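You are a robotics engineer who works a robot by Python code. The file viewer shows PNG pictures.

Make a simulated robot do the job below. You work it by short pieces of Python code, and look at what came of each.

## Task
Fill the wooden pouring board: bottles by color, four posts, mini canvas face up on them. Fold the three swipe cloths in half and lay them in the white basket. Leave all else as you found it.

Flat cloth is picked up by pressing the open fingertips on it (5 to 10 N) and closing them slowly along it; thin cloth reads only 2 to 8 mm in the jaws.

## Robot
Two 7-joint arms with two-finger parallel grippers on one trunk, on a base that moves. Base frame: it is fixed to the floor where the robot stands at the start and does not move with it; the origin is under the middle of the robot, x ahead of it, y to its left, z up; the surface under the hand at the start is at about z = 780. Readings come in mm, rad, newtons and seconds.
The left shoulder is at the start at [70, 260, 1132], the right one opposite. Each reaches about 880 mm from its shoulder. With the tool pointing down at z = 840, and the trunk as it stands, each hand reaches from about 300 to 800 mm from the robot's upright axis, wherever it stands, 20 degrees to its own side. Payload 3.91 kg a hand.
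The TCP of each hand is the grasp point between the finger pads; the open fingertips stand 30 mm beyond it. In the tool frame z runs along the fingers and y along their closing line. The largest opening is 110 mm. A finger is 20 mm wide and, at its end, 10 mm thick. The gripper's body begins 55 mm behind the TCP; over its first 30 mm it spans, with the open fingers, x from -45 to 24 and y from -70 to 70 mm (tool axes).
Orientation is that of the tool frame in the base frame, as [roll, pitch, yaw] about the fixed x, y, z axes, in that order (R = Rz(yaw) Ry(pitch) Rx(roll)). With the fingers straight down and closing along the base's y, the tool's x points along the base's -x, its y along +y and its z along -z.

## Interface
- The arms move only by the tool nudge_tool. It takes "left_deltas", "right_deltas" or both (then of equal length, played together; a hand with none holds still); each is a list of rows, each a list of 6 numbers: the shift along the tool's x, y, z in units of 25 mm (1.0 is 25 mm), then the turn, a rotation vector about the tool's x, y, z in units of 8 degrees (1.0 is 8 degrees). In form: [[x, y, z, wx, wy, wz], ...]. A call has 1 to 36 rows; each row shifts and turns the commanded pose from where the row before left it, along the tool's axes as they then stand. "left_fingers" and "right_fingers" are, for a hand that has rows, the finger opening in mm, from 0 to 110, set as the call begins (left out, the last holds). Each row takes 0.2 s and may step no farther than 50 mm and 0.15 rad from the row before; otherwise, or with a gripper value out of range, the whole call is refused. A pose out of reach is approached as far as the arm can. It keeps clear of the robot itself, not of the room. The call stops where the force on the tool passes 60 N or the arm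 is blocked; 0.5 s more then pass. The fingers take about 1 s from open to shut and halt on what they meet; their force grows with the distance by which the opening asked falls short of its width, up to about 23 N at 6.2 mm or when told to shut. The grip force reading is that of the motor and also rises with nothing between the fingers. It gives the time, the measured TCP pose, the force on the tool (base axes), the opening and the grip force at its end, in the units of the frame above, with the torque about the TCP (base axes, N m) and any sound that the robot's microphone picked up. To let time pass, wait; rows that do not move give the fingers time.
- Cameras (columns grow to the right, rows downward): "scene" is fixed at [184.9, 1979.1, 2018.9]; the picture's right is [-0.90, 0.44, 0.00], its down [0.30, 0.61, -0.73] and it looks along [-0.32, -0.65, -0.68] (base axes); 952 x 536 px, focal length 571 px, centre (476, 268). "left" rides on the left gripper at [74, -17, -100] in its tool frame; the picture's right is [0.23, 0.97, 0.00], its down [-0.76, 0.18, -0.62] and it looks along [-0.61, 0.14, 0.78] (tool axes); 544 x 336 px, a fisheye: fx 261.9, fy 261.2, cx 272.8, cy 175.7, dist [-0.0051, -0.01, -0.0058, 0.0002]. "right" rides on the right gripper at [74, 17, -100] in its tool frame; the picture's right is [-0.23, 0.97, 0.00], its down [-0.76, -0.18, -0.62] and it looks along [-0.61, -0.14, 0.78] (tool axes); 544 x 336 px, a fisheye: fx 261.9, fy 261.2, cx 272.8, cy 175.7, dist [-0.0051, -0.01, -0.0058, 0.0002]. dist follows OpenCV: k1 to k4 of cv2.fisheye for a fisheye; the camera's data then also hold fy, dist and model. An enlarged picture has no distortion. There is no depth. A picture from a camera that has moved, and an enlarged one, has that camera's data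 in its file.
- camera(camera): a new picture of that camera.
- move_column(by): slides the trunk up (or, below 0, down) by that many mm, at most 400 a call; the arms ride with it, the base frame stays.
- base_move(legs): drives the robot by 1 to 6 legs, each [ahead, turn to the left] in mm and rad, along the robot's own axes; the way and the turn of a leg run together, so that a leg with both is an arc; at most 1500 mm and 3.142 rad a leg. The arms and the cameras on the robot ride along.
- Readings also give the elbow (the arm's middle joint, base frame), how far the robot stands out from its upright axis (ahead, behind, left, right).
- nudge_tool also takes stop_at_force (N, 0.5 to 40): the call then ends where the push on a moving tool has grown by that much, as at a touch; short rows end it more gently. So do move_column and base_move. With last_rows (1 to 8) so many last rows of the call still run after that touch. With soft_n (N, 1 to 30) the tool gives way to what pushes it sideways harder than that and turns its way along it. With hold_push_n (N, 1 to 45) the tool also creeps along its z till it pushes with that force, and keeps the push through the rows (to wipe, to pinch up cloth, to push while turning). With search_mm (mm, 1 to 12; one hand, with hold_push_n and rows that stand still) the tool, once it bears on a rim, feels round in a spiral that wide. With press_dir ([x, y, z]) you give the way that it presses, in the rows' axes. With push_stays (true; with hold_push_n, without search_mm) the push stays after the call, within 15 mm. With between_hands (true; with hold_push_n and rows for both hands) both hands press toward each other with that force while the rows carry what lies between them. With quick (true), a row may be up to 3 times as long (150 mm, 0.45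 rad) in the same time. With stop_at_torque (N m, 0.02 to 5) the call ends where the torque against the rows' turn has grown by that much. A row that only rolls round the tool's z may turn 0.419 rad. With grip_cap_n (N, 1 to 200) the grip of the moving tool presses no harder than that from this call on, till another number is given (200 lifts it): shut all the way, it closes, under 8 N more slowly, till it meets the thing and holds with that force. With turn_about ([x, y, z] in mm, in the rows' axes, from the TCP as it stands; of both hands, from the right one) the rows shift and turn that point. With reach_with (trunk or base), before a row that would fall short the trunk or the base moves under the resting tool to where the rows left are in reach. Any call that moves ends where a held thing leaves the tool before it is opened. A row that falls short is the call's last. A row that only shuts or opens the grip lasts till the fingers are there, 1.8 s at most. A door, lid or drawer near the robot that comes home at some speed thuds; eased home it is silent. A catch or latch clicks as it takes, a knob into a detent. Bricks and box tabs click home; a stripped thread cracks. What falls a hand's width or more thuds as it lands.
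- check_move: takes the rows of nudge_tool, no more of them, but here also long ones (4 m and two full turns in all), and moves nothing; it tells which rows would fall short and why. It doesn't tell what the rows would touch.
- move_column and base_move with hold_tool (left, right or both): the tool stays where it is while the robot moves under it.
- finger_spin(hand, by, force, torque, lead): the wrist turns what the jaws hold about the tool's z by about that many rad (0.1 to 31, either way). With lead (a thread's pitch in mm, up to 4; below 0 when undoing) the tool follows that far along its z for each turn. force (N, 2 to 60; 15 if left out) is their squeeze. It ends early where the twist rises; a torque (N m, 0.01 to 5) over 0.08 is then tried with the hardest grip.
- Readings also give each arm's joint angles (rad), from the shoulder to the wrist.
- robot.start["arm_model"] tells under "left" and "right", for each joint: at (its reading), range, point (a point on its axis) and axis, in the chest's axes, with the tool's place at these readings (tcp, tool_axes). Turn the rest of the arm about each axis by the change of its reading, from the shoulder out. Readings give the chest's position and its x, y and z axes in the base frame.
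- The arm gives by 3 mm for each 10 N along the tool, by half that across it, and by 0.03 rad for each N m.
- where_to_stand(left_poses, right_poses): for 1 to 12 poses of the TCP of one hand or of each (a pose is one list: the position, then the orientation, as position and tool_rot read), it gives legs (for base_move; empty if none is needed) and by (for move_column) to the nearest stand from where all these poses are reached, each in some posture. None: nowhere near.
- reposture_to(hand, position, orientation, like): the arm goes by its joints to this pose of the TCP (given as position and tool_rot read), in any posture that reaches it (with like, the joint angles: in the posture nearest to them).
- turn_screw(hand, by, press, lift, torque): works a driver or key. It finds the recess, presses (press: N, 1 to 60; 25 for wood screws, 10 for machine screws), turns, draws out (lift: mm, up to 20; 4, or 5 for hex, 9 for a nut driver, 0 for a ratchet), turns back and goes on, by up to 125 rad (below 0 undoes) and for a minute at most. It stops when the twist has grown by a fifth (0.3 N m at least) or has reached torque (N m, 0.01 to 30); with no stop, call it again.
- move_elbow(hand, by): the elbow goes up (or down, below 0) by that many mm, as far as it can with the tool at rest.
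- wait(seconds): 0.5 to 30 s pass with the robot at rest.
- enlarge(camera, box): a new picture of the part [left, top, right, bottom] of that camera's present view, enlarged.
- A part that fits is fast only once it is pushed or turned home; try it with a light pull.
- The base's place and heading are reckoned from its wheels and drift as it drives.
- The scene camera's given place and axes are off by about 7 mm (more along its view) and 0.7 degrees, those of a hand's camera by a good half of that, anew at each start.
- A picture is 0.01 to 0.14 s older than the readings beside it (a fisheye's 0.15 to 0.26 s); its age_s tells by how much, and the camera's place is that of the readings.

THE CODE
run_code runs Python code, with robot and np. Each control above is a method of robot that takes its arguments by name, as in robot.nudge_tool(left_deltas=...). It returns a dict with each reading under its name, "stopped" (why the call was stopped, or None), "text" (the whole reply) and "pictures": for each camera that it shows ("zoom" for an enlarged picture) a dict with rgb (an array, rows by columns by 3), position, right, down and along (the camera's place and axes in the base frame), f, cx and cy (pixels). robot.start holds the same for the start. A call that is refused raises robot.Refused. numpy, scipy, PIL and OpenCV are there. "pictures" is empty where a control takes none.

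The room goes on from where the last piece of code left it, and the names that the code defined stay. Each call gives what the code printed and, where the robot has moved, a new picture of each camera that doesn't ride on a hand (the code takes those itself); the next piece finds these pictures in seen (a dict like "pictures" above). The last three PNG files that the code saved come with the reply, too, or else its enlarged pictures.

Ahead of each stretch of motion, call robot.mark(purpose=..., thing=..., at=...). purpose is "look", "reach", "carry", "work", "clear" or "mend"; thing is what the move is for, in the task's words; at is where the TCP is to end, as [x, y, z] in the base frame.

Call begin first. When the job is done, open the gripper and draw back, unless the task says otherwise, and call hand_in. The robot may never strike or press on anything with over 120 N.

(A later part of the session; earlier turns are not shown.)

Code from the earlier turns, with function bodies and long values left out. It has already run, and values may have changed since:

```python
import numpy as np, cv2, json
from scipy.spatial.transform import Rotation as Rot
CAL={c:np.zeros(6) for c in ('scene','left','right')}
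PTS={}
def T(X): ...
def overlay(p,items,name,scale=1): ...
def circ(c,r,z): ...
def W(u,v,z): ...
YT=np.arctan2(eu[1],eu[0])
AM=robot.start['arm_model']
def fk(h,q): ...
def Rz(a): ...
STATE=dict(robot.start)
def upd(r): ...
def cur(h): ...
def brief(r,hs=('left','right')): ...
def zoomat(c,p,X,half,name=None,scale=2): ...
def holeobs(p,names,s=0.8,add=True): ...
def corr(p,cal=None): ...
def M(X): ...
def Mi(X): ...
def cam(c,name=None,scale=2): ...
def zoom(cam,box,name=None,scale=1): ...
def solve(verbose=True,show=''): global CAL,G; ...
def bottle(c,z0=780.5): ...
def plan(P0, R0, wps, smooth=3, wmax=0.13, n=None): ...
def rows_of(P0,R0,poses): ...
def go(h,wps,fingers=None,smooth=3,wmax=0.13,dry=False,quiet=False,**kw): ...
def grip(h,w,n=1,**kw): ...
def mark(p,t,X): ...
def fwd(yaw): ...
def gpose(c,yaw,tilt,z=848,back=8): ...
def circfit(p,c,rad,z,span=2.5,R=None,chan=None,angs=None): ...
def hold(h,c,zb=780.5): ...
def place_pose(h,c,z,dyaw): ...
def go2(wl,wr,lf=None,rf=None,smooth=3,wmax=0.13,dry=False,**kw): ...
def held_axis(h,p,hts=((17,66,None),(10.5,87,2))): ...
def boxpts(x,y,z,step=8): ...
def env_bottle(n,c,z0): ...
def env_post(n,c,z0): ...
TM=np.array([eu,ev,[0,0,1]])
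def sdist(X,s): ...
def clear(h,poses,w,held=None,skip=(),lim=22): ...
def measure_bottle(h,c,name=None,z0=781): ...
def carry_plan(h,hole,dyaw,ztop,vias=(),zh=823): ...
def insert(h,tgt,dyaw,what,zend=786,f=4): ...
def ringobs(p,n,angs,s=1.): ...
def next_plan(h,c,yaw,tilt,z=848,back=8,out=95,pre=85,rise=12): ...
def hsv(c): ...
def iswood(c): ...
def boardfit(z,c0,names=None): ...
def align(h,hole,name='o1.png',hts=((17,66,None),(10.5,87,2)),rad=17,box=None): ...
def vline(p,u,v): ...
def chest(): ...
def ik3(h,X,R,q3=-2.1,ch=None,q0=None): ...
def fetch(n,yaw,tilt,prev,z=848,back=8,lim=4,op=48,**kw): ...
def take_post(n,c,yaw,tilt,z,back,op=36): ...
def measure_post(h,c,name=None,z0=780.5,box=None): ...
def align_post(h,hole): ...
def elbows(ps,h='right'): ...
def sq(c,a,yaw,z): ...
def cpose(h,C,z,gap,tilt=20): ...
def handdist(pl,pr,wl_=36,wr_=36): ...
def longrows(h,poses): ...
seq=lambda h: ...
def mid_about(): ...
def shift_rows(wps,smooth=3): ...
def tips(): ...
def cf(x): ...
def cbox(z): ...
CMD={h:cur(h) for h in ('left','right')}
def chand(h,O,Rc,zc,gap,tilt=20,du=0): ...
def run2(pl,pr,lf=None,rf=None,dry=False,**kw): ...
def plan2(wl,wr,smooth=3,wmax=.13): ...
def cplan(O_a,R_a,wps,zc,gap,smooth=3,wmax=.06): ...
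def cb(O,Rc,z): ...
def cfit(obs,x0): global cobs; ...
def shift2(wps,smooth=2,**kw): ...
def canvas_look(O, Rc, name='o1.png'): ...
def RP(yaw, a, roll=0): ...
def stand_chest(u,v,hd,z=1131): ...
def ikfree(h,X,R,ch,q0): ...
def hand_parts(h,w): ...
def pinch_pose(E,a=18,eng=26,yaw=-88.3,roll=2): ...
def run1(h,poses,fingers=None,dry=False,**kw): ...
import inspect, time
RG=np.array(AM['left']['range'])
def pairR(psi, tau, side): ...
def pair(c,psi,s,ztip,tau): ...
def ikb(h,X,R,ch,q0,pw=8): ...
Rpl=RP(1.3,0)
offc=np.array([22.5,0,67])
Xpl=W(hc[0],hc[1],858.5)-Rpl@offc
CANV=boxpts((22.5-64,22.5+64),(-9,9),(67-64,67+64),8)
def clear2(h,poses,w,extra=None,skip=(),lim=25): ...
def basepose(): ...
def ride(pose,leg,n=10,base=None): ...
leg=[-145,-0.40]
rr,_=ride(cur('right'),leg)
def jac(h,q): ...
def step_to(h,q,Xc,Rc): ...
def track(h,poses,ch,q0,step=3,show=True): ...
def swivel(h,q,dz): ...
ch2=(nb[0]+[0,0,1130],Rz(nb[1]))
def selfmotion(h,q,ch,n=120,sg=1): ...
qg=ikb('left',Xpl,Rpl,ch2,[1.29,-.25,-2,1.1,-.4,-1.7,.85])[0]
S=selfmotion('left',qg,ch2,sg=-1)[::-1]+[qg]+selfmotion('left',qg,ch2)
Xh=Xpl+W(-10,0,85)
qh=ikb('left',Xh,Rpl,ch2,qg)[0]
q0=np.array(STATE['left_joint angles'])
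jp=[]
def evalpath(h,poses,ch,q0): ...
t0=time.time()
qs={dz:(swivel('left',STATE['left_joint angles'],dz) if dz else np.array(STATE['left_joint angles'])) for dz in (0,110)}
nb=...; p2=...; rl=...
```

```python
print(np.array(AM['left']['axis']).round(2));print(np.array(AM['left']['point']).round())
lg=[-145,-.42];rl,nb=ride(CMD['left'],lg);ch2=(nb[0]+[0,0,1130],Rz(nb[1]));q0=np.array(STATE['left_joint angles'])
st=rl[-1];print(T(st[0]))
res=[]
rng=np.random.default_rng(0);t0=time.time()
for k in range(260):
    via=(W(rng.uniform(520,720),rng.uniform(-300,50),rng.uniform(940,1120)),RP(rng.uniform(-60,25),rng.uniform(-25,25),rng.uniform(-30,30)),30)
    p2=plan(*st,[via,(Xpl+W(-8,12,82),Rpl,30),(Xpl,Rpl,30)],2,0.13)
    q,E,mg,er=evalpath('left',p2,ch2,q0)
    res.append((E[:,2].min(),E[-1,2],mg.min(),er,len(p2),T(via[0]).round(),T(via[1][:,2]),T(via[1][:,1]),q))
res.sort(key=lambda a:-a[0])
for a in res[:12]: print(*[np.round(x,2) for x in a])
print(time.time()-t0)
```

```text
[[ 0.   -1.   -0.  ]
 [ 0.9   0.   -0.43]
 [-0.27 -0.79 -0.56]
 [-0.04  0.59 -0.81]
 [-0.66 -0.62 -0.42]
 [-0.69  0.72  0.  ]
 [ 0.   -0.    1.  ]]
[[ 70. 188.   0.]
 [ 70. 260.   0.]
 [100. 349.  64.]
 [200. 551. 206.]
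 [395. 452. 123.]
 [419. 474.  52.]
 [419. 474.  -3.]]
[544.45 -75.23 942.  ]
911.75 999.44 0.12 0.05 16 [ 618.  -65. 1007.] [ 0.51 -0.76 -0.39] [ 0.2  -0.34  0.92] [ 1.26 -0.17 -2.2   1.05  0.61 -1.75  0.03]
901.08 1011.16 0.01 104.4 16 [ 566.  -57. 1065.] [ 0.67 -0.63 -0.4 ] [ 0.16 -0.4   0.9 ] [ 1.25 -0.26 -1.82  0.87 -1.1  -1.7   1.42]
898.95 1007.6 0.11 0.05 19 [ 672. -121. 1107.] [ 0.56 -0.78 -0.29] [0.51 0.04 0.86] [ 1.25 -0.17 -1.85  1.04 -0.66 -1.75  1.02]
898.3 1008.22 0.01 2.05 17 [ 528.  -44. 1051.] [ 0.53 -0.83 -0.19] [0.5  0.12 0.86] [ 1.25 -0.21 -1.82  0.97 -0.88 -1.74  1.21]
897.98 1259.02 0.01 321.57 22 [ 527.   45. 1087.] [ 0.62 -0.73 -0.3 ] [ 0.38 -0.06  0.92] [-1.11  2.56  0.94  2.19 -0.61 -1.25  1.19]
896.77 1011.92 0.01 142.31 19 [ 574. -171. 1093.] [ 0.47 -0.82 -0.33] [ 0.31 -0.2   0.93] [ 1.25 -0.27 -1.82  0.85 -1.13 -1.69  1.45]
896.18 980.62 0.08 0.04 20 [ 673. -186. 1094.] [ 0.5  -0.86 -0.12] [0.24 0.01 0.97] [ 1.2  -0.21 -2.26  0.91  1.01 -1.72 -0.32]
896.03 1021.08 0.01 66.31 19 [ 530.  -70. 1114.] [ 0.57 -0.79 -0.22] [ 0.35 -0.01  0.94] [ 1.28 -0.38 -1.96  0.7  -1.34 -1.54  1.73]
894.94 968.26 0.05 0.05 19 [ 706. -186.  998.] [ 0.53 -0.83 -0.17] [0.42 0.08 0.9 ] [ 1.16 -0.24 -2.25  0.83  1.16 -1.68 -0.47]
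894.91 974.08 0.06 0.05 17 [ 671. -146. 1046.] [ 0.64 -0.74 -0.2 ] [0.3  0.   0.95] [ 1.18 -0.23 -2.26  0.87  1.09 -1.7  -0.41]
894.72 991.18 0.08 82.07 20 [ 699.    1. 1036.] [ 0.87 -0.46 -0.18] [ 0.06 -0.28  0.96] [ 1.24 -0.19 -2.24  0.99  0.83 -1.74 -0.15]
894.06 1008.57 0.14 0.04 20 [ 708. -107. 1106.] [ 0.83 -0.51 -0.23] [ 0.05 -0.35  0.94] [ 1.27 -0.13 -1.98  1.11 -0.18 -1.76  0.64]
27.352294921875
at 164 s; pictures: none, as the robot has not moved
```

```python
res=[];t0=time.time();ch1=chest()
for uu in (650,690):
 for vv in (120,40):
  for zz in (1000,1040):
   for yw in (-30,-15):
    for pt in (20,32):
      for ro in (0,):
        via=(W(uu,vv,zz),RP(yw,pt,ro),25)
        pa=plan(*CMD['left'],[via],2,0.13);qa,Ea,mga,era=evalpath('left',pa,ch1,q0)
        umax=((CANV@via[1].T+via[0])@TM.T)[:,0].max()
        st=ride(pa[-1],lg,1)[0][-1]
        p2=plan(*st,[(Xpl+W(-8,12,82),Rpl,25),(Xpl,Rpl,25)],2,0.13)
        q,E,mg,er=evalpath('left',p2,ch2,qa)
        res.append((E[:,2].min(),uu,vv,zz,yw,pt,Ea[-1,2],E[-1,2],min(mg.min(),mga.min()),max(er,era),len(pa),len(p2),umax,q))
res.sort(key=lambda a:-a[0])
for a in res[:20]: print(*[np.round(x,2) for x in a])
print(time.time()-t0)
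```

```text
1281.01 650 40 1040 -30 20 1357.45 1281.01 0.01 797.29 7 13 802.52 [-0.94  2.33  0.92  2.18 -1.46 -1.36  1.82]
1021.0 690 120 1000 -30 32 1150.55 1021.0 0.01 75.34 6 13 833.59 [ 1.28 -0.38 -1.96  0.7  -1.34 -1.54  1.72]
1020.18 650 40 1000 -30 32 1314.31 1020.18 0.01 72.24 6 13 793.59 [ 1.28 -0.37 -1.94  0.71 -1.33 -1.56  1.7 ]
1015.61 650 120 1040 -30 32 1253.55 1015.61 0.01 64.24 6 14 793.59 [ 1.26 -0.32 -1.86  0.78 -1.24 -1.64  1.58]
1015.49 650 40 1040 -30 32 1351.75 1015.49 0.01 79.25 7 13 793.59 [ 1.26 -0.31 -1.86  0.78 -1.24 -1.64  1.58]
1015.3 690 120 1040 -15 32 1360.02 1015.3 0.01 55.86 6 13 824.3 [ 1.26 -0.31 -1.86  0.79 -1.23 -1.65  1.57]
1015.22 650 120 1000 -30 32 1206.67 1015.22 0.01 59.76 6 14 793.59 [ 1.26 -0.31 -1.86  0.79 -1.23 -1.65  1.57]
1015.21 650 40 1040 -15 20 1364.1 1015.21 0.01 225.62 7 13 794.27 [ 1.26 -0.31 -1.86  0.79 -1.23 -1.65  1.57]
1014.61 690 40 1040 -30 32 1238.9 1014.61 0.01 60.1 7 13 833.59 [ 1.26 -0.31 -1.85  0.8  -1.21 -1.66  1.55]
1014.13 690 120 1040 -30 32 1194.11 1014.13 0.01 69.99 6 13 833.59 [ 1.26 -0.3  -1.85  0.81 -1.2  -1.66  1.53]
1013.41 690 40 1040 -30 20 1190.02 1013.41 0.05 97.46 7 13 842.52 [ 1.26 -0.29 -1.84  0.82 -1.18 -1.67  1.51]
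1012.61 690 40 1000 -30 32 1188.37 1012.61 0.01 84.61 6 13 833.59 [ 1.26 -0.28 -1.83  0.84 -1.15 -1.68  1.48]
1008.59 690 120 1000 -30 20 1075.61 1008.59 0.13 0.03 4 13 842.52 [ 1.27 -0.13 -1.98  1.11 -0.16 -1.76  0.63]
1008.58 650 120 1000 -30 20 1117.01 1008.58 0.03 0.02 4 14 802.52 [ 1.27 -0.13 -2.    1.11 -0.08 -1.76  0.57]
1008.12 690 120 1000 -15 32 1311.34 1013.54 0.03 52.21 6 12 824.3 [ 1.26 -0.29 -1.84  0.82 -1.18 -1.67  1.51]
1005.18 690 120 1000 -15 20 1064.62 1005.18 0.11 0.15 5 12 834.27 [ 1.27 -0.15 -2.13  1.09  0.36 -1.76  0.23]
1001.49 690 120 1040 -15 20 1079.25 1001.49 0.03 6.8 5 13 834.27 [ 1.26 -0.16 -2.18  1.06  0.54 -1.75  0.09]
997.37 650 40 1040 -15 32 984.73 1006.75 0.04 17.32 7 13 784.3 [ 1.27 -0.14 -2.1   1.1   0.25 -1.76  0.31]
996.62 650 120 1040 -30 20 1283.84 996.62 0.01 0.08 6 14 802.52 [ 1.25 -0.17 -2.21  1.03  0.7  -1.75 -0.04]
995.35 690 40 1000 -15 32 1022.31 995.35 0.1 0.03 6 12 824.3 [ 1.25 -0.18 -2.22  1.02  0.73 -1.75 -0.07]
5.699018955230713
at 164 s; pictures: none, as the robot has not moved
```

```python
pa=plan(*CMD['left'],[(W(684,120,1000),RP(-30,19),12)],3,0.055)
qa=track('left',pa,chest(),q0,2);clear2('left',pa,18,CANV,lim=45)
mark('carry','mini canvas',Xpl)
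r=run1('left',pa)
q1=np.array(STATE['left_joint angles'])
rl,nb=ride(CMD['left'],lg);clear2('left',rl,18,CANV,lim=45)
p2=plan(*rl[-1],[(Xpl+W(-8,12,82),Rpl,18),(Xpl+[0,0,20],Rpl,12)],3,0.08)
track('left',p2,ch2,q1,3);clear2('left',p2,18,CANV,lim=30)
rr,_=ride(cur('right'),lg);handdist(p2,[rr[-1]]*len(p2),18,38)
print('right elbow after',T(ride((np.array(STATE['right_elbow'],float),np.eye(3)),lg)[0][-1][0]))
```

```text
0 [ 0.54  0.78 -1.09  2.29  0.44 -0.65 -0.94] 0.0 elbow [375. 486. 889.]
   2 [ 0.65  0.81 -1.11  2.33  0.31 -0.79 -0.8 ] 0.0 elbow [396. 495. 914.]
   4 [ 0.85  0.86 -1.17  2.36  0.06 -0.92 -0.48] 0.0 elbow [426. 507. 961.]
   6 [ 1.16  0.88 -1.31  2.37 -0.33 -0.97  0.03] 0.0 elbow [ 461.  513. 1032.]
   8 [ 1.33  0.86 -1.38  2.38 -0.54 -0.95  0.29] 0.0 elbow [ 477.  508. 1070.]
   left end [ 1.33  0.86 -1.38  2.38 -0.54 -0.95  0.29] elbow [ 477.  508. 1070.] min [375. 486. 889.] max [ 477.  513. 1070.] margin j4 0.14 err 0.0
 clear left {('held', 'backwall'): (42.5, 7)}
t=165.8 stopped=None
 left T=[ 684.19  120.05 1001.4 ] F=[0.8, -1.2, -0.7] w=17.6 g=18.3 q=[1.33, 0.862, -1.381, 2.377, -0.546, -0.955, 0.298] elbow=[ 478.67  508.42 1072.  ]
 left joints allow a turn about the tool's z of: [3.316, -2.618]
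 err [0.19 0.05 1.4 ] [-0.02 -0.08  0.05] F [ 0.45 -1.37 -0.7 ]
 clear left {('held', 'backwall'): (42.7, 0)}
   0 [ 1.31  0.85 -1.38  2.37 -0.53 -0.99  0.28] 0.0 elbow [ 524.  350. 1066.]
   3 [ 1.07  0.67 -1.36  2.28  0.16 -1.29 -0.44] 0.0 elbow [517. 296. 986.]
   6 [ 0.59  0.03 -0.94  2.07  1.35 -1.02 -2.21] 0.0 elbow [374. 112. 824.]
   9 [ 0.61 -0.12 -0.97  1.77  1.41 -0.73 -2.12] 0.0 elbow [353.  59. 834.]
   12 [ 0.67 -0.29 -0.96  1.35  1.45 -0.5  -1.91] 0.0 elbow [334.  -1. 862.]
   15 [ 0.72 -0.39 -0.96  1.01  1.45 -0.4  -1.67] 1.9 elbow [324. -33. 886.]
   18 [ 0.76 -0.39 -1.09  0.8   1.45 -0.5  -1.45] 0.0 elbow [329. -38. 894.]
   20 [ 0.78 -0.39 -1.17  0.72  1.45 -0.56 -1.36] 0.0 elbow [332. -40. 898.]
   left end [ 0.78 -0.39 -1.17  0.72  1.45 -0.56 -1.36] elbow [332. -40. 898.] min [322. -40. 824.] max [ 529.  350. 1066.] margin j2 0.01 err 1.9
 clear left {('finger', 'P2'): (9.2, 20), ('held', 'P1'): (19.5, 20), ('held', 'P3'): (19.5, 20), ('held', 'P4'): (19.5, 20), ('held', 'P2'): (19.5, 20), ('body', 'board'): (26.8, 20)}
 hands apart [272, 268, 262, 248, 234, 219, 205, 191, 176, 158, 140, 122, 104, 89, 79, 76, 78, 80, 84, 87, 88]
right elbow after [ 180.9  -522.73 1294.  ]
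at 166 s; pictures: scene
```

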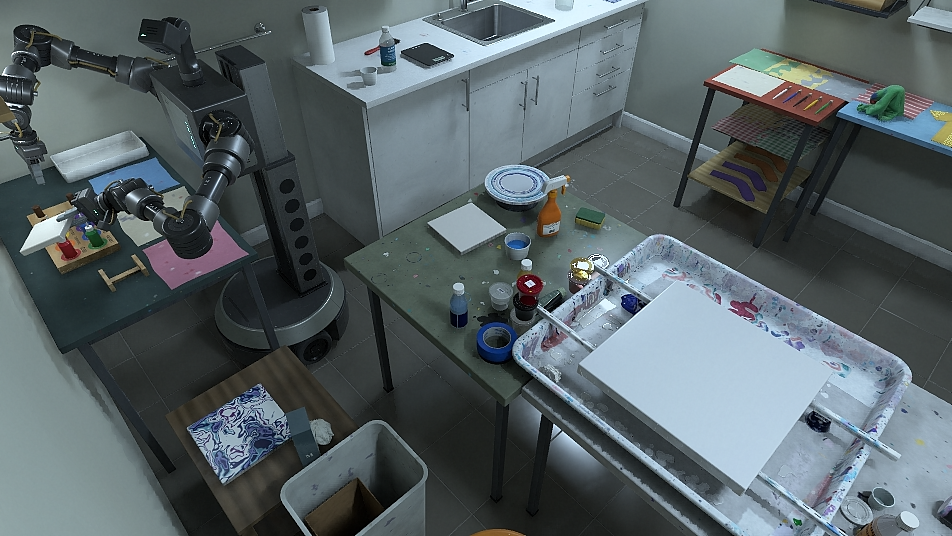

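```python
mark('carry','mini canvas',rl[-1][0])
r=upd(robot.base_move(legs=[lg]));brief(r);b,hd=basepose();print(T(b),np.degrees(hd-YT))
CAL['s2']=CAL['s1'].copy();STAND='s2'
for h in('left','right'): CMD[h]=cur(h)
time.sleep(.4);pl_=cam('left','l.png');pr_=cam('right','r.png')
q1=np.array(STATE['left_joint angles']);ch2=chest()
for pt in (10,15,19,25):
  for zz in (975,1000):
    for yw,vv in ((1.3,-255),(-15,-220)):
        out=[]
        for stp,wm in ((18,.08),(12,.05),(25,.11)):
            p2=plan(*CMD['left'],[(W(625,vv,zz),RP(yw,pt),stp),(Xpl+[0,0,50],Rpl,stp),(Xpl,Rpl,stp)],3,wm)
            q,E,mg,er=evalpath('left',p2,ch2,q1);out.append((int(E[:,2].min()),round(float(mg.min()),2),round(float(er),1),round(float(q[4]),2)))
        print(pt,zz,yw,out)
```

```text
t=168.1 stopped=None
 left T=[ 556.59  -83.74 1000.6 ] F=[0.4, -1.2, -1.3] w=17.6 g=18.3 q=[1.328, 0.862, -1.381, 2.377, -0.546, -0.953, 0.297] elbow=[ 527.8   354.94 1071.  ]
 right T=[ 424.04 -414.34  991.8 ] F=[-0.3, -0.5, -0.1] w=37.8 g=0.1 q=[2.098, 0.497, -1.99, 1.826, -1.243, 0.243, -0.351] elbow=[ 180.85 -523.56 1293.  ]
[9.32 9.78 0.  ] -24.289268483954977
10 975 1.3 [(1014, 0.01, 57.9, -1.25), (1013, 0.01, 48.8, -1.24), (917, 0.1, 2.2, -0.65)]
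10 975 -15 [(1006, 0.15, 0.0, -0.53), (1006, 0.14, 0.0, -0.54), (1006, 0.15, 0.0, -0.51)]
10 1000 1.3 [(1014, 0.01, 54.8, -1.25), (1013, 0.01, 55.0, -1.23), (868, 0.02, 1.0, -0.93)]
10 1000 -15 [(952, 0.01, 0.6, -1.04), (1013, 0.01, 41.2, -1.23), (954, 0.02, 0.1, -1.05)]
15 975 1.3 [(1014, 0.01, 44.3, -1.25), (1013, 0.01, 41.5, -1.23), (1012, 0.01, 46.4, -1.21)]
15 975 -15 [(1014, 0.01, 42.0, -1.25), (1013, 0.01, 38.3, -1.22), (1013, 0.03, 42.7, -1.24)]
15 1000 1.3 [(1013, 0.01, 49.3, -1.24), (1013, 0.01, 54.8, -1.23), (1014, 0.01, 54.2, -1.26)]
15 1000 -15 [(1014, 0.01, 40.2, -1.25), (1013, 0.01, 36.8, -1.23), (1016, 0.01, 38.2, -1.29)]
19 975 1.3 [(1014, 0.01, 43.8, -1.25), (1013, 0.01, 42.0, -1.23), (1013, 0.01, 50.2, -1.24)]
19 975 -15 [(1013, 0.01, 36.3, -1.24), (1013, 0.01, 37.2, -1.23), (1014, 0.01, 40.9, -1.26)]
19 1000 1.3 [(1014, 0.01, 45.1, -1.26), (1013, 0.01, 49.9, -1.23), (1013, 0.01, 44.1, -1.22)]
19 1000 -15 [(1014, 0.01, 43.7, -1.26), (1013, 0.02, 39.6, -1.23), (1014, 0.01, 45.8, -1.25)]
25 975 1.3 [(1014, 0.02, 34.8, -1.26), (1013, 0.01, 39.6, -1.24), (1013, 0.01, 42.8, -1.22)]
25 975 -15 [(1013, 0.01, 34.8, -1.23), (1011, 0.01, 34.8, -1.18), (1012, 0.03, 40.7, -1.21)]
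25 1000 1.3 [(1014, 0.01, 40.9, -1.26), (1013, 0.01, 42.0, -1.24), (1012, 0.01, 48.3, -1.22)]
25 1000 -15 [(1014, 0.01, 34.4, -1.25), (1013, 0.01, 37.8, -1.23), (1009, 0.02, 42.1, -1.19)]
at 168 s; pictures: scene, l.png, r.png
```

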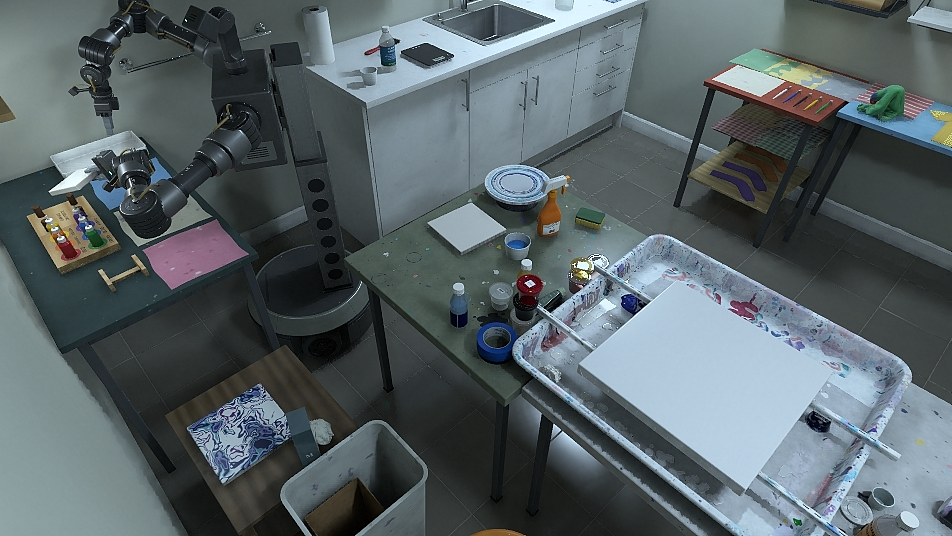

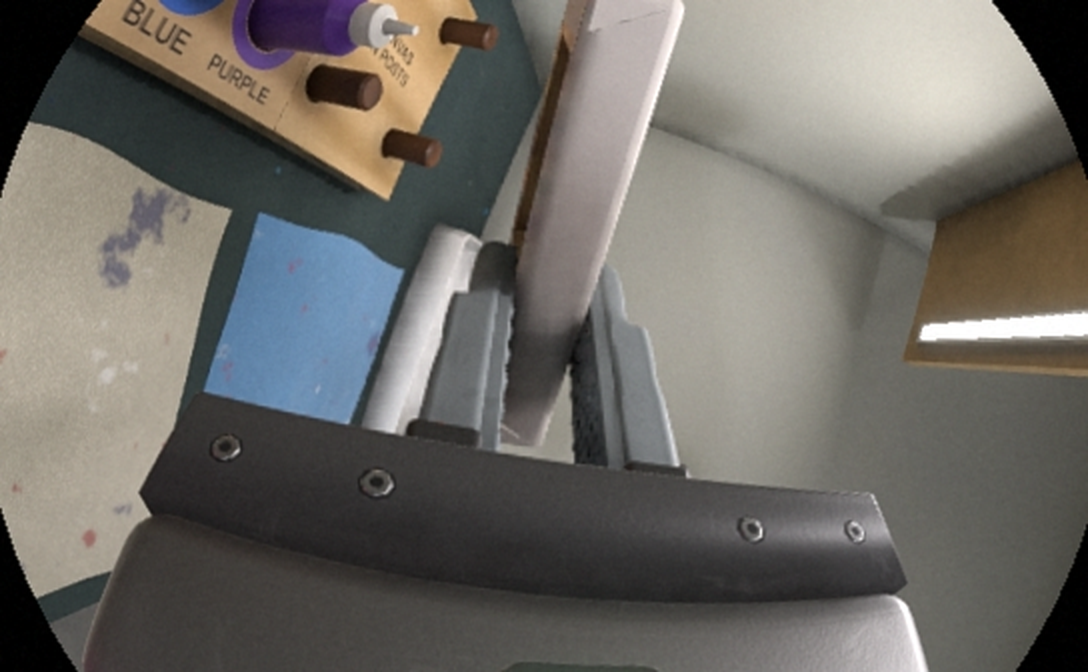

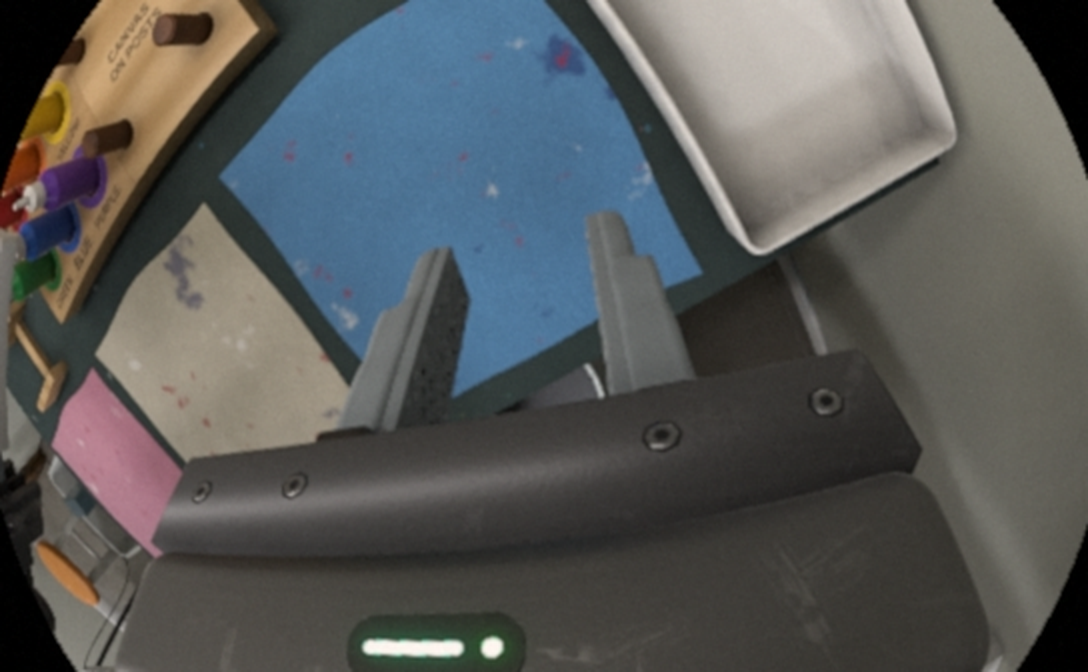

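```python
POST={'h1':(646.2,-189.9),'h2':(648.6,-293.7),'h3':(750.3,-187.9),'h4':(752.5,-291.7)}
def postlines(z=850): return [circ(W(*c,0)[:2],11,z) for c in POST.values()]
def clothline(n): return np.array([PTS['t_'+n+k] for k in 'ABCDA'])
def dense(X,n=12): return np.concatenate([np.linspace(a,b,n) for a,b in zip(X[:-1],X[1:])])
zl=zoom('left',[100,0,280,150]);overlay(zl,postlines()+postlines(810.7)+[dense(clothline('bl')),dense(clothline('cr'))],'zl.png',1.8)
zr=zoom('right',[20,0,160,130]);overlay(zr,postlines()+postlines(810.7)+[dense(clothline('bl')),dense(clothline('cr'))],'zr.png',1.8)
for pt in (6,8,10,12):
  for zz in (960,975):
    for yw,vv in ((-10,-230),(-15,-220),(-22,-210)):
        out=[]
        for stp,wm in ((18,.08),(10,.04)):
            p2=plan(*CMD['left'],[(W(625,vv,zz),RP(yw,pt),stp),(Xpl+[0,0,50],Rpl,stp),(Xpl,Rpl,stp)],3,wm)
            q,E,mg,er=evalpath('left',p2,ch2,q1);out.append((int(E[:,2].min()),round(float(mg.min()),2),round(float(er),1),round(float(q[4]),2)))
        print(pt,zz,yw,out)
```

```text
6 960 -10 [(1004, 0.15, 0.0, 0.42), (1002, 0.14, 0.0, 0.5)]
6 960 -15 [(981, 0.03, 0.0, 1.01), (980, 0.03, 0.0, 1.02)]
6 960 -22 [(863, 0.01, 7.0, 1.45), (863, 0.01, 3.0, 1.44)]
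6 975 -10 [(1007, 0.15, 0.0, -0.12), (1007, 0.14, 0.0, -0.05)]
6 975 -15 [(1001, 0.15, 0.0, 0.56), (998, 0.14, 0.0, 0.65)]
6 975 -22 [(972, 0.01, 0.1, 1.13), (866, 0.01, 2.9, 1.44)]
8 960 -10 [(1007, 0.15, 0.0, -0.14), (1007, 0.14, 0.0, -0.1)]
8 960 -15 [(1002, 0.15, 0.0, 0.52), (1001, 0.14, 0.0, 0.53)]
8 960 -22 [(981, 0.15, 0.0, 1.01), (974, 0.08, 0.0, 1.1)]
8 975 -10 [(1006, 0.15, 0.0, -0.61), (1006, 0.14, 0.0, -0.61)]
8 975 -15 [(1007, 0.15, 0.0, -0.03), (1007, 0.14, 0.0, 0.02)]
8 975 -22 [(991, 0.15, 0.0, 0.83), (990, 0.14, 0.0, 0.85)]
10 960 -10 [(1006, 0.15, 0.0, -0.61), (1006, 0.14, 0.0, -0.64)]
10 960 -15 [(1007, 0.15, 0.0, -0.06), (1007, 0.14, 0.0, -0.05)]
10 960 -22 [(996, 0.15, 0.0, 0.7), (997, 0.14, 0.0, 0.69)]
10 975 -10 [(955, 0.08, 0.0, -0.99), (957, 0.1, 0.1, -0.96)]
10 975 -15 [(1006, 0.15, 0.0, -0.53), (1006, 0.14, 0.0, -0.54)]
10 975 -22 [(1006, 0.15, 0.0, 0.25), (1006, 0.14, 0.0, 0.25)]
12 960 -10 [(950, 0.01, 0.1, -1.03), (955, 0.09, 0.0, -0.96)]
12 960 -15 [(1006, 0.15, 0.0, -0.58), (1006, 0.14, 0.0, -0.57)]
12 960 -22 [(1007, 0.15, 0.0, 0.17), (1007, 0.14, 0.0, 0.16)]
12 975 -10 [(940, 0.15, 0.0, -0.73), (1014, 0.01, 38.8, -1.25)]
12 975 -15 [(966, 0.01, 0.0, -1.03), (965, 0.01, 0.1, -1.01)]
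12 975 -22 [(1007, 0.15, 0.0, -0.26), (1007, 0.14, 0.0, -0.25)]
at 168 s; pictures: zl.png, zr.png
```

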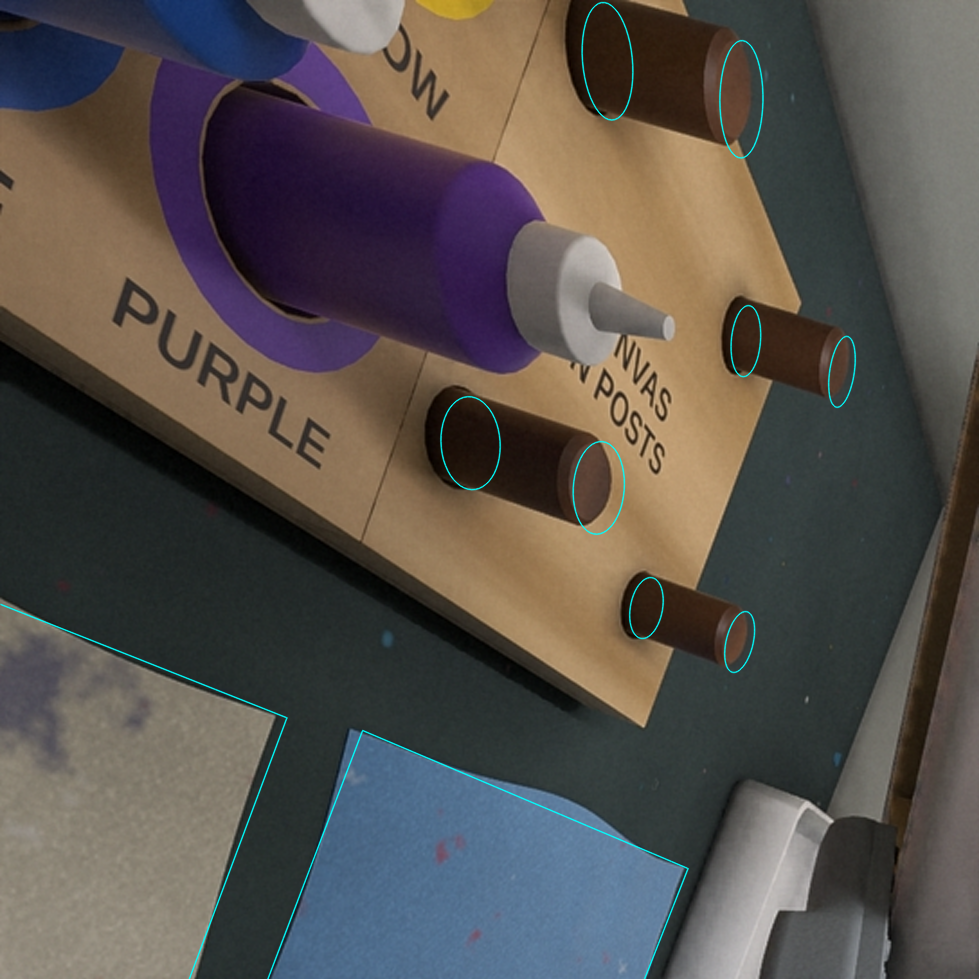

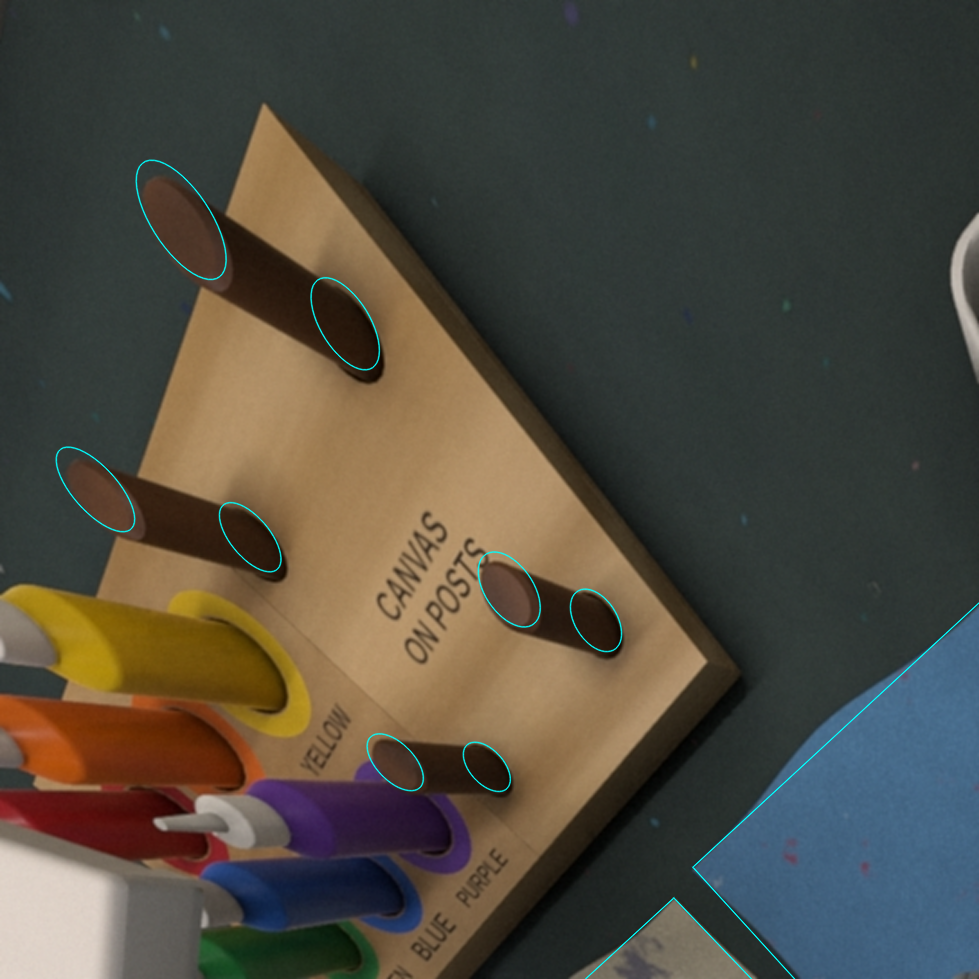

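```python
CAL['s2']=np.array([-0.6,1.8,-0.15])
Xp=Mi(Xpl);Rp=Rz(np.radians(CAL['s2'][2]))@Rpl
p2=plan(*CMD['left'],[(W(625,-220,968),RP(-16,9.5),16),(Xp+[0,0,50],Rp,16),(Xp+[0,0,16],Rp,10)],3,0.07)
track('left',p2,ch2,q1,0);clear2('left',p2,18,CANV,lim=30);handdist(p2,[cur('right')]*len(p2),18,38);run1('left',p2,dry=True)
mark('carry','mini canvas',Xp)
r=run1('left',p2)
time.sleep(.4)
def canv_now():
    P,R=cur('left');O=M(P+R@offc);Rw=Rz(-np.radians(CAL[STAND][2]))@R
    return [np.array([O+Rw@[a*63.5,y,b*63.5] for a,b in((1,1),(1,-1),(-1,-1),(-1,1),(1,1))]) for y in(8,-8)]
zs=zoom('scene',[10,170,110,250]);overlay(zs,canv_now()+postlines(),'zs.png',1.3)
zr=zoom('right',[20,0,160,130]);overlay(zr,canv_now()+postlines(),'zr.png',1.8)
zl=zoom('left',[180,0,380,200]);overlay(zl,canv_now()+postlines(),'zl.png',1.8)
```

```text
left end [ 1.3  -0.11 -1.98  1.17 -0.08 -1.79  0.54] elbow [ 474.    8. 1017.] min [ 474.    8. 1017.] max [ 554.  348. 1076.] margin j4 0.15 err 0.0
 clear left {('finger', 'P2'): (9.4, 20), ('held', 'P1'): (15.5, 20), ('held', 'P3'): (15.5, 20), ('held', 'P4'): (15.5, 20), ('held', 'P2'): (15.5, 20), ('body', 'board'): (25.7, 20)}
 hands apart [273, 269, 263, 250, 236, 222, 208, 194, 180, 163, 145, 129, 117, 108, 97, 86, 82, 84, 89, 92, 94]
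21 every row is in reach
t=172.8 stopped=None
 left T=[ 632.07 -263.22  875.  ] F=[0.9, -1.8, -1.7] w=17.6 g=18.7 q=[1.297, -0.112, -1.97, 1.178, -0.112, -1.791, 0.56] elbow=[ 473.98    7.8  1017.  ]
 left joints allow a turn about the tool's z of: [0.524, -3.84]
 err [-0.55 -0.41  0.5 ] [ 0.16  0.06 -0.1 ] F [ 0.39 -1.97 -1.7 ]
at 173 s; pictures: scene, zs.png, zr.png, zl.png
```

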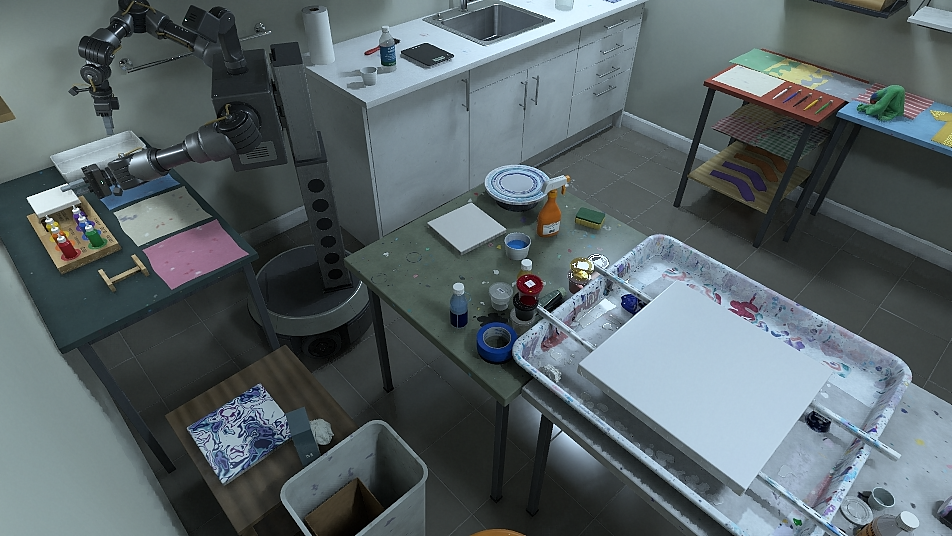

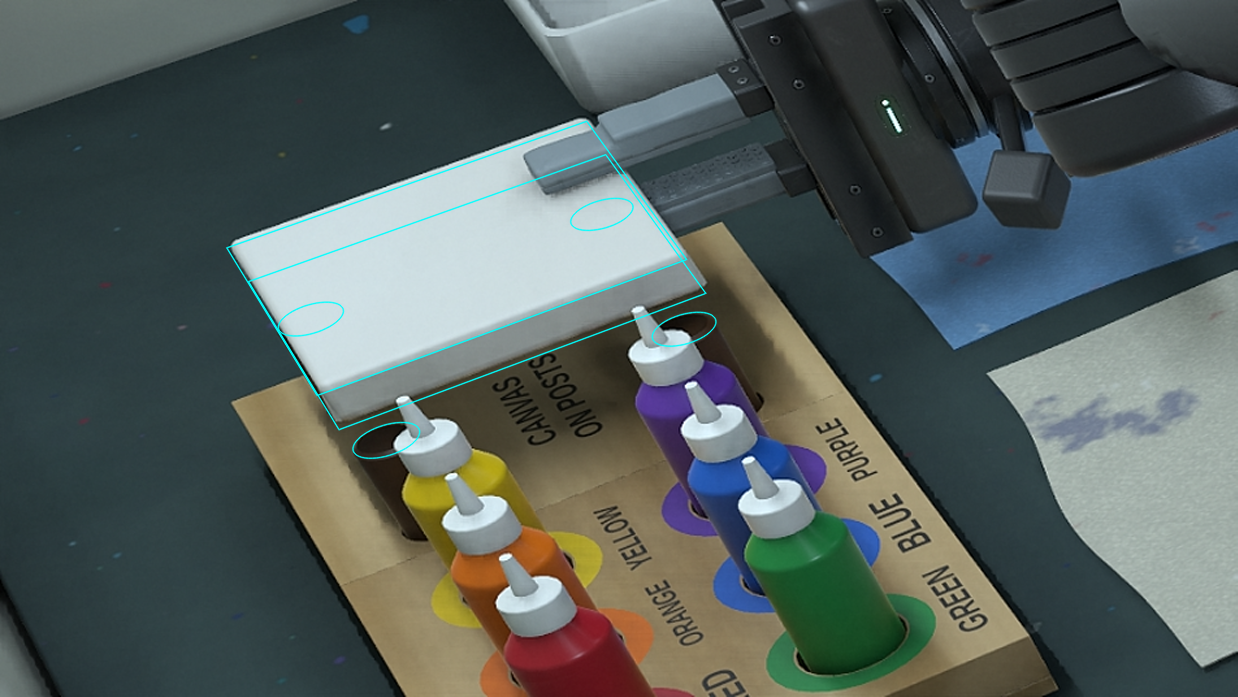

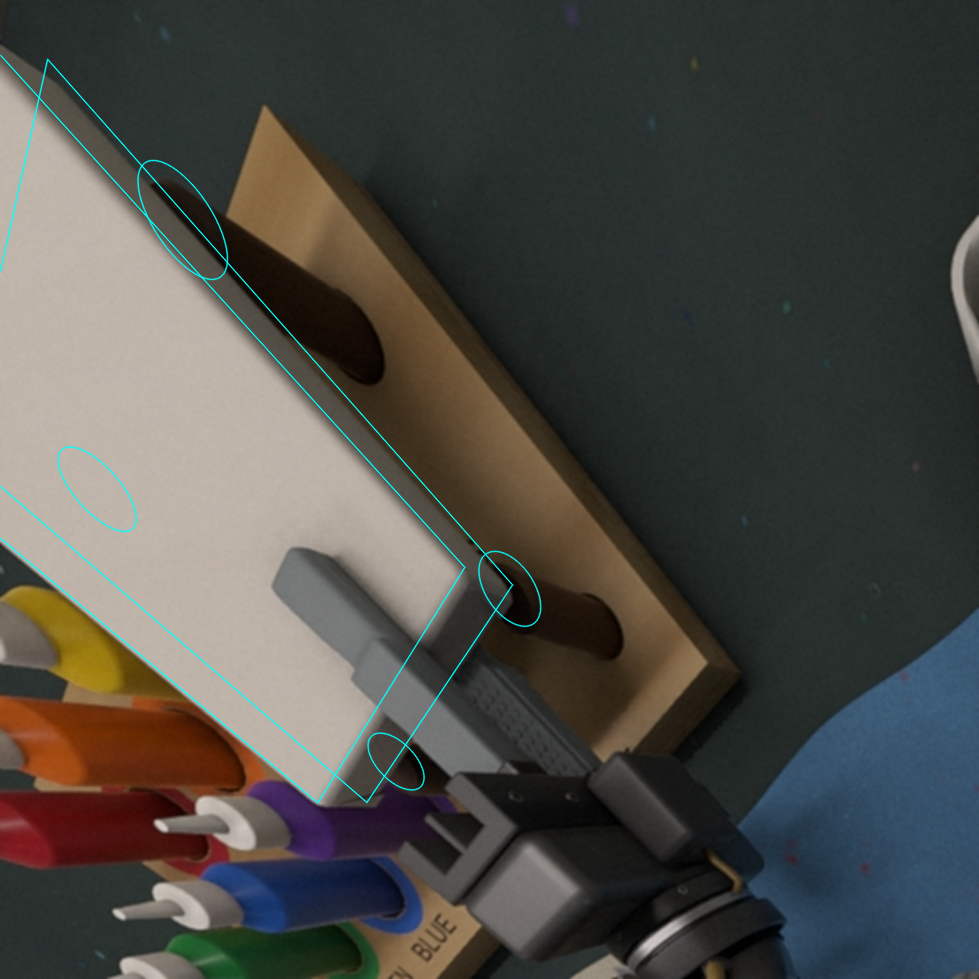

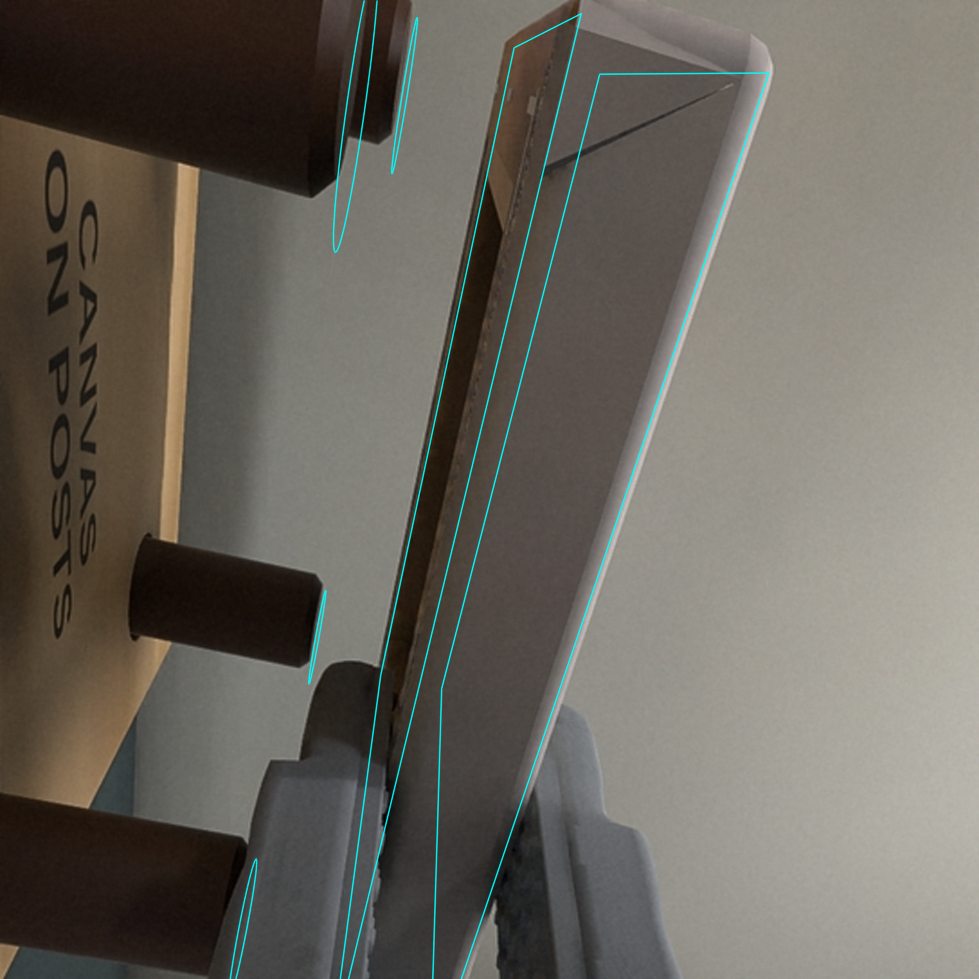

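```python
X1=Xp+W(0.3,1.8,0)
ps_=[(X1+[0,0,z],Rp) for z in (11,6,3.5,2,.5,-1,-2.5,-4)]
mark('carry','mini canvas',X1)
r=run1('left',ps_,stop_at_force=2.5)
print(r['left_wrist_torque'])
time.sleep(.4)
zl=zoom('left',[180,0,380,200],'zl.png',1.8);zs=zoom('scene',[20,178,100,238],'zs.png',1.3)
```

```text
t=174.9 stopped=stopped in row 8 (left hand): the force on the tool changed by as much as was asked; the commanded pose now lies on the row's line, as far along as the tool got
 left T=[ 633.02 -260.89  858.8 ] F=[1.3, -1.9, -0.8] w=17.6 g=18.2 q=[1.276, -0.122, -2.002, 1.141, -0.103, -1.773, 0.585] elbow=[ 469.32    5.97 1009.  ]
 left joints allow a turn about the tool's z of: [0.698, -3.84]
 stopped in row 8 (left hand): the force on the tool changed by as much as was asked; the commanded pose now lies on the row's line, as far along as the tool got
 err [0.1  0.12 4.3 ] [ 0.14 -0.07 -0.1 ] F [ 0.75 -2.18 -0.8 ]
[0.02, -0.15, 0.3]
at 175 s; pictures: scene, zl.png, zs.png
```

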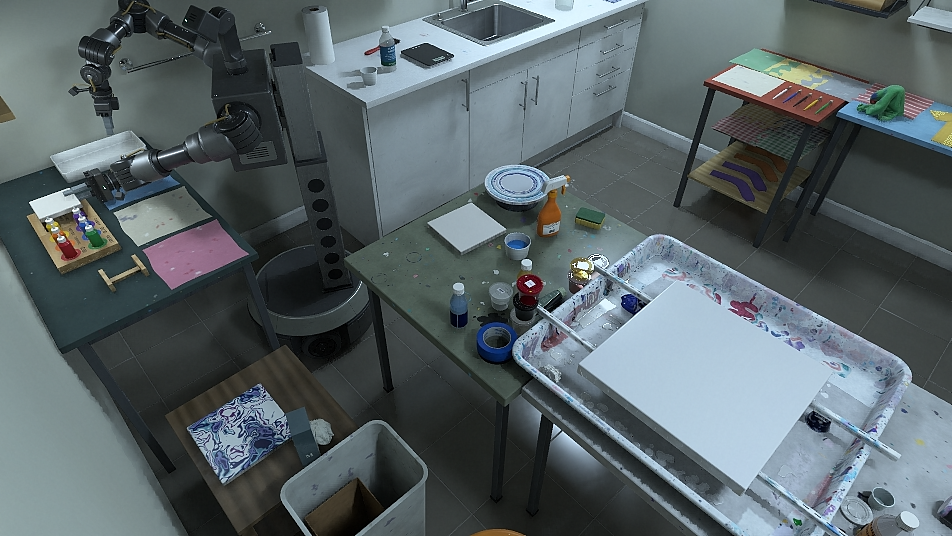

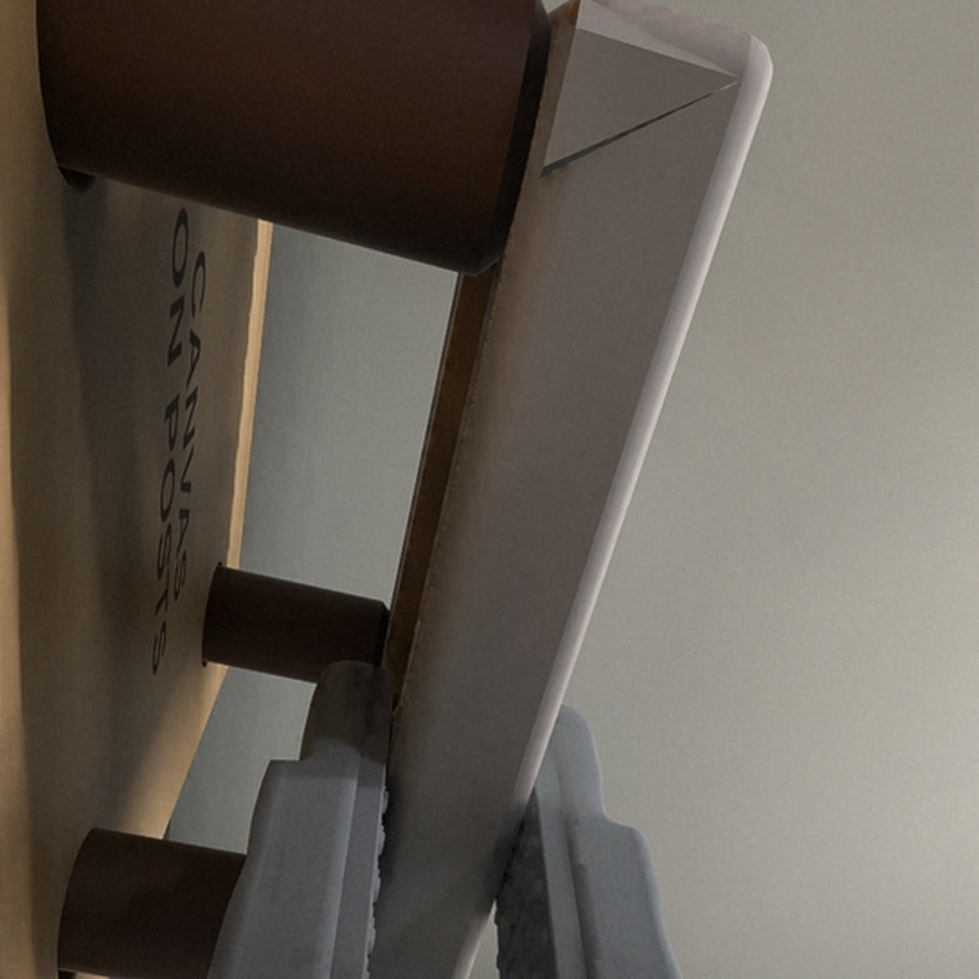

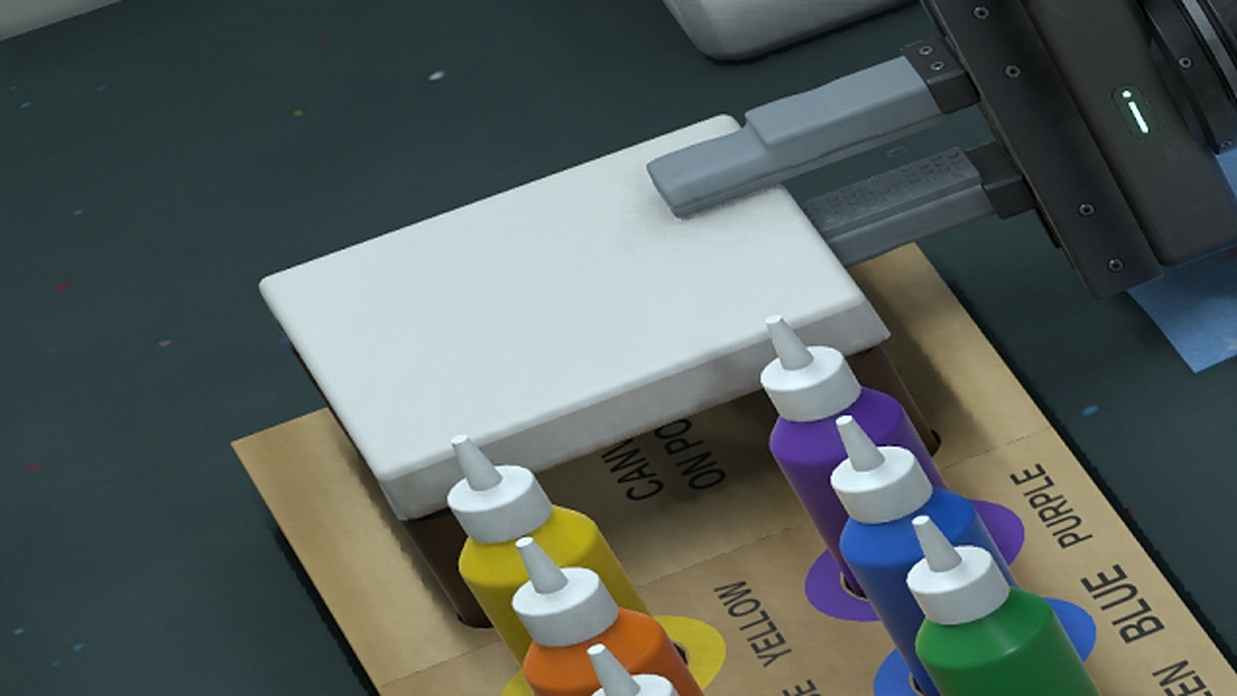

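```python
zs=zoom('scene',[100,165,260,295]);overlay(zs,[dense(clothline(n)) for n in('bl','cr','pink')],'zs.png',1.5)
pr_=cam('right');overlay(pr_,[dense(clothline(n)) for n in('bl','cr','pink')]+[dense(np.array([W(u,v,825) for u,v in((327,-668),(628,-668),(628,-499),(327,-499),(327,-668))]))],'r.png',2.5)
print(STATE['chest position'])
```

```text
[5.3, 10.7, 1130.2]
at 175 s; pictures: zs.png, r.png
```

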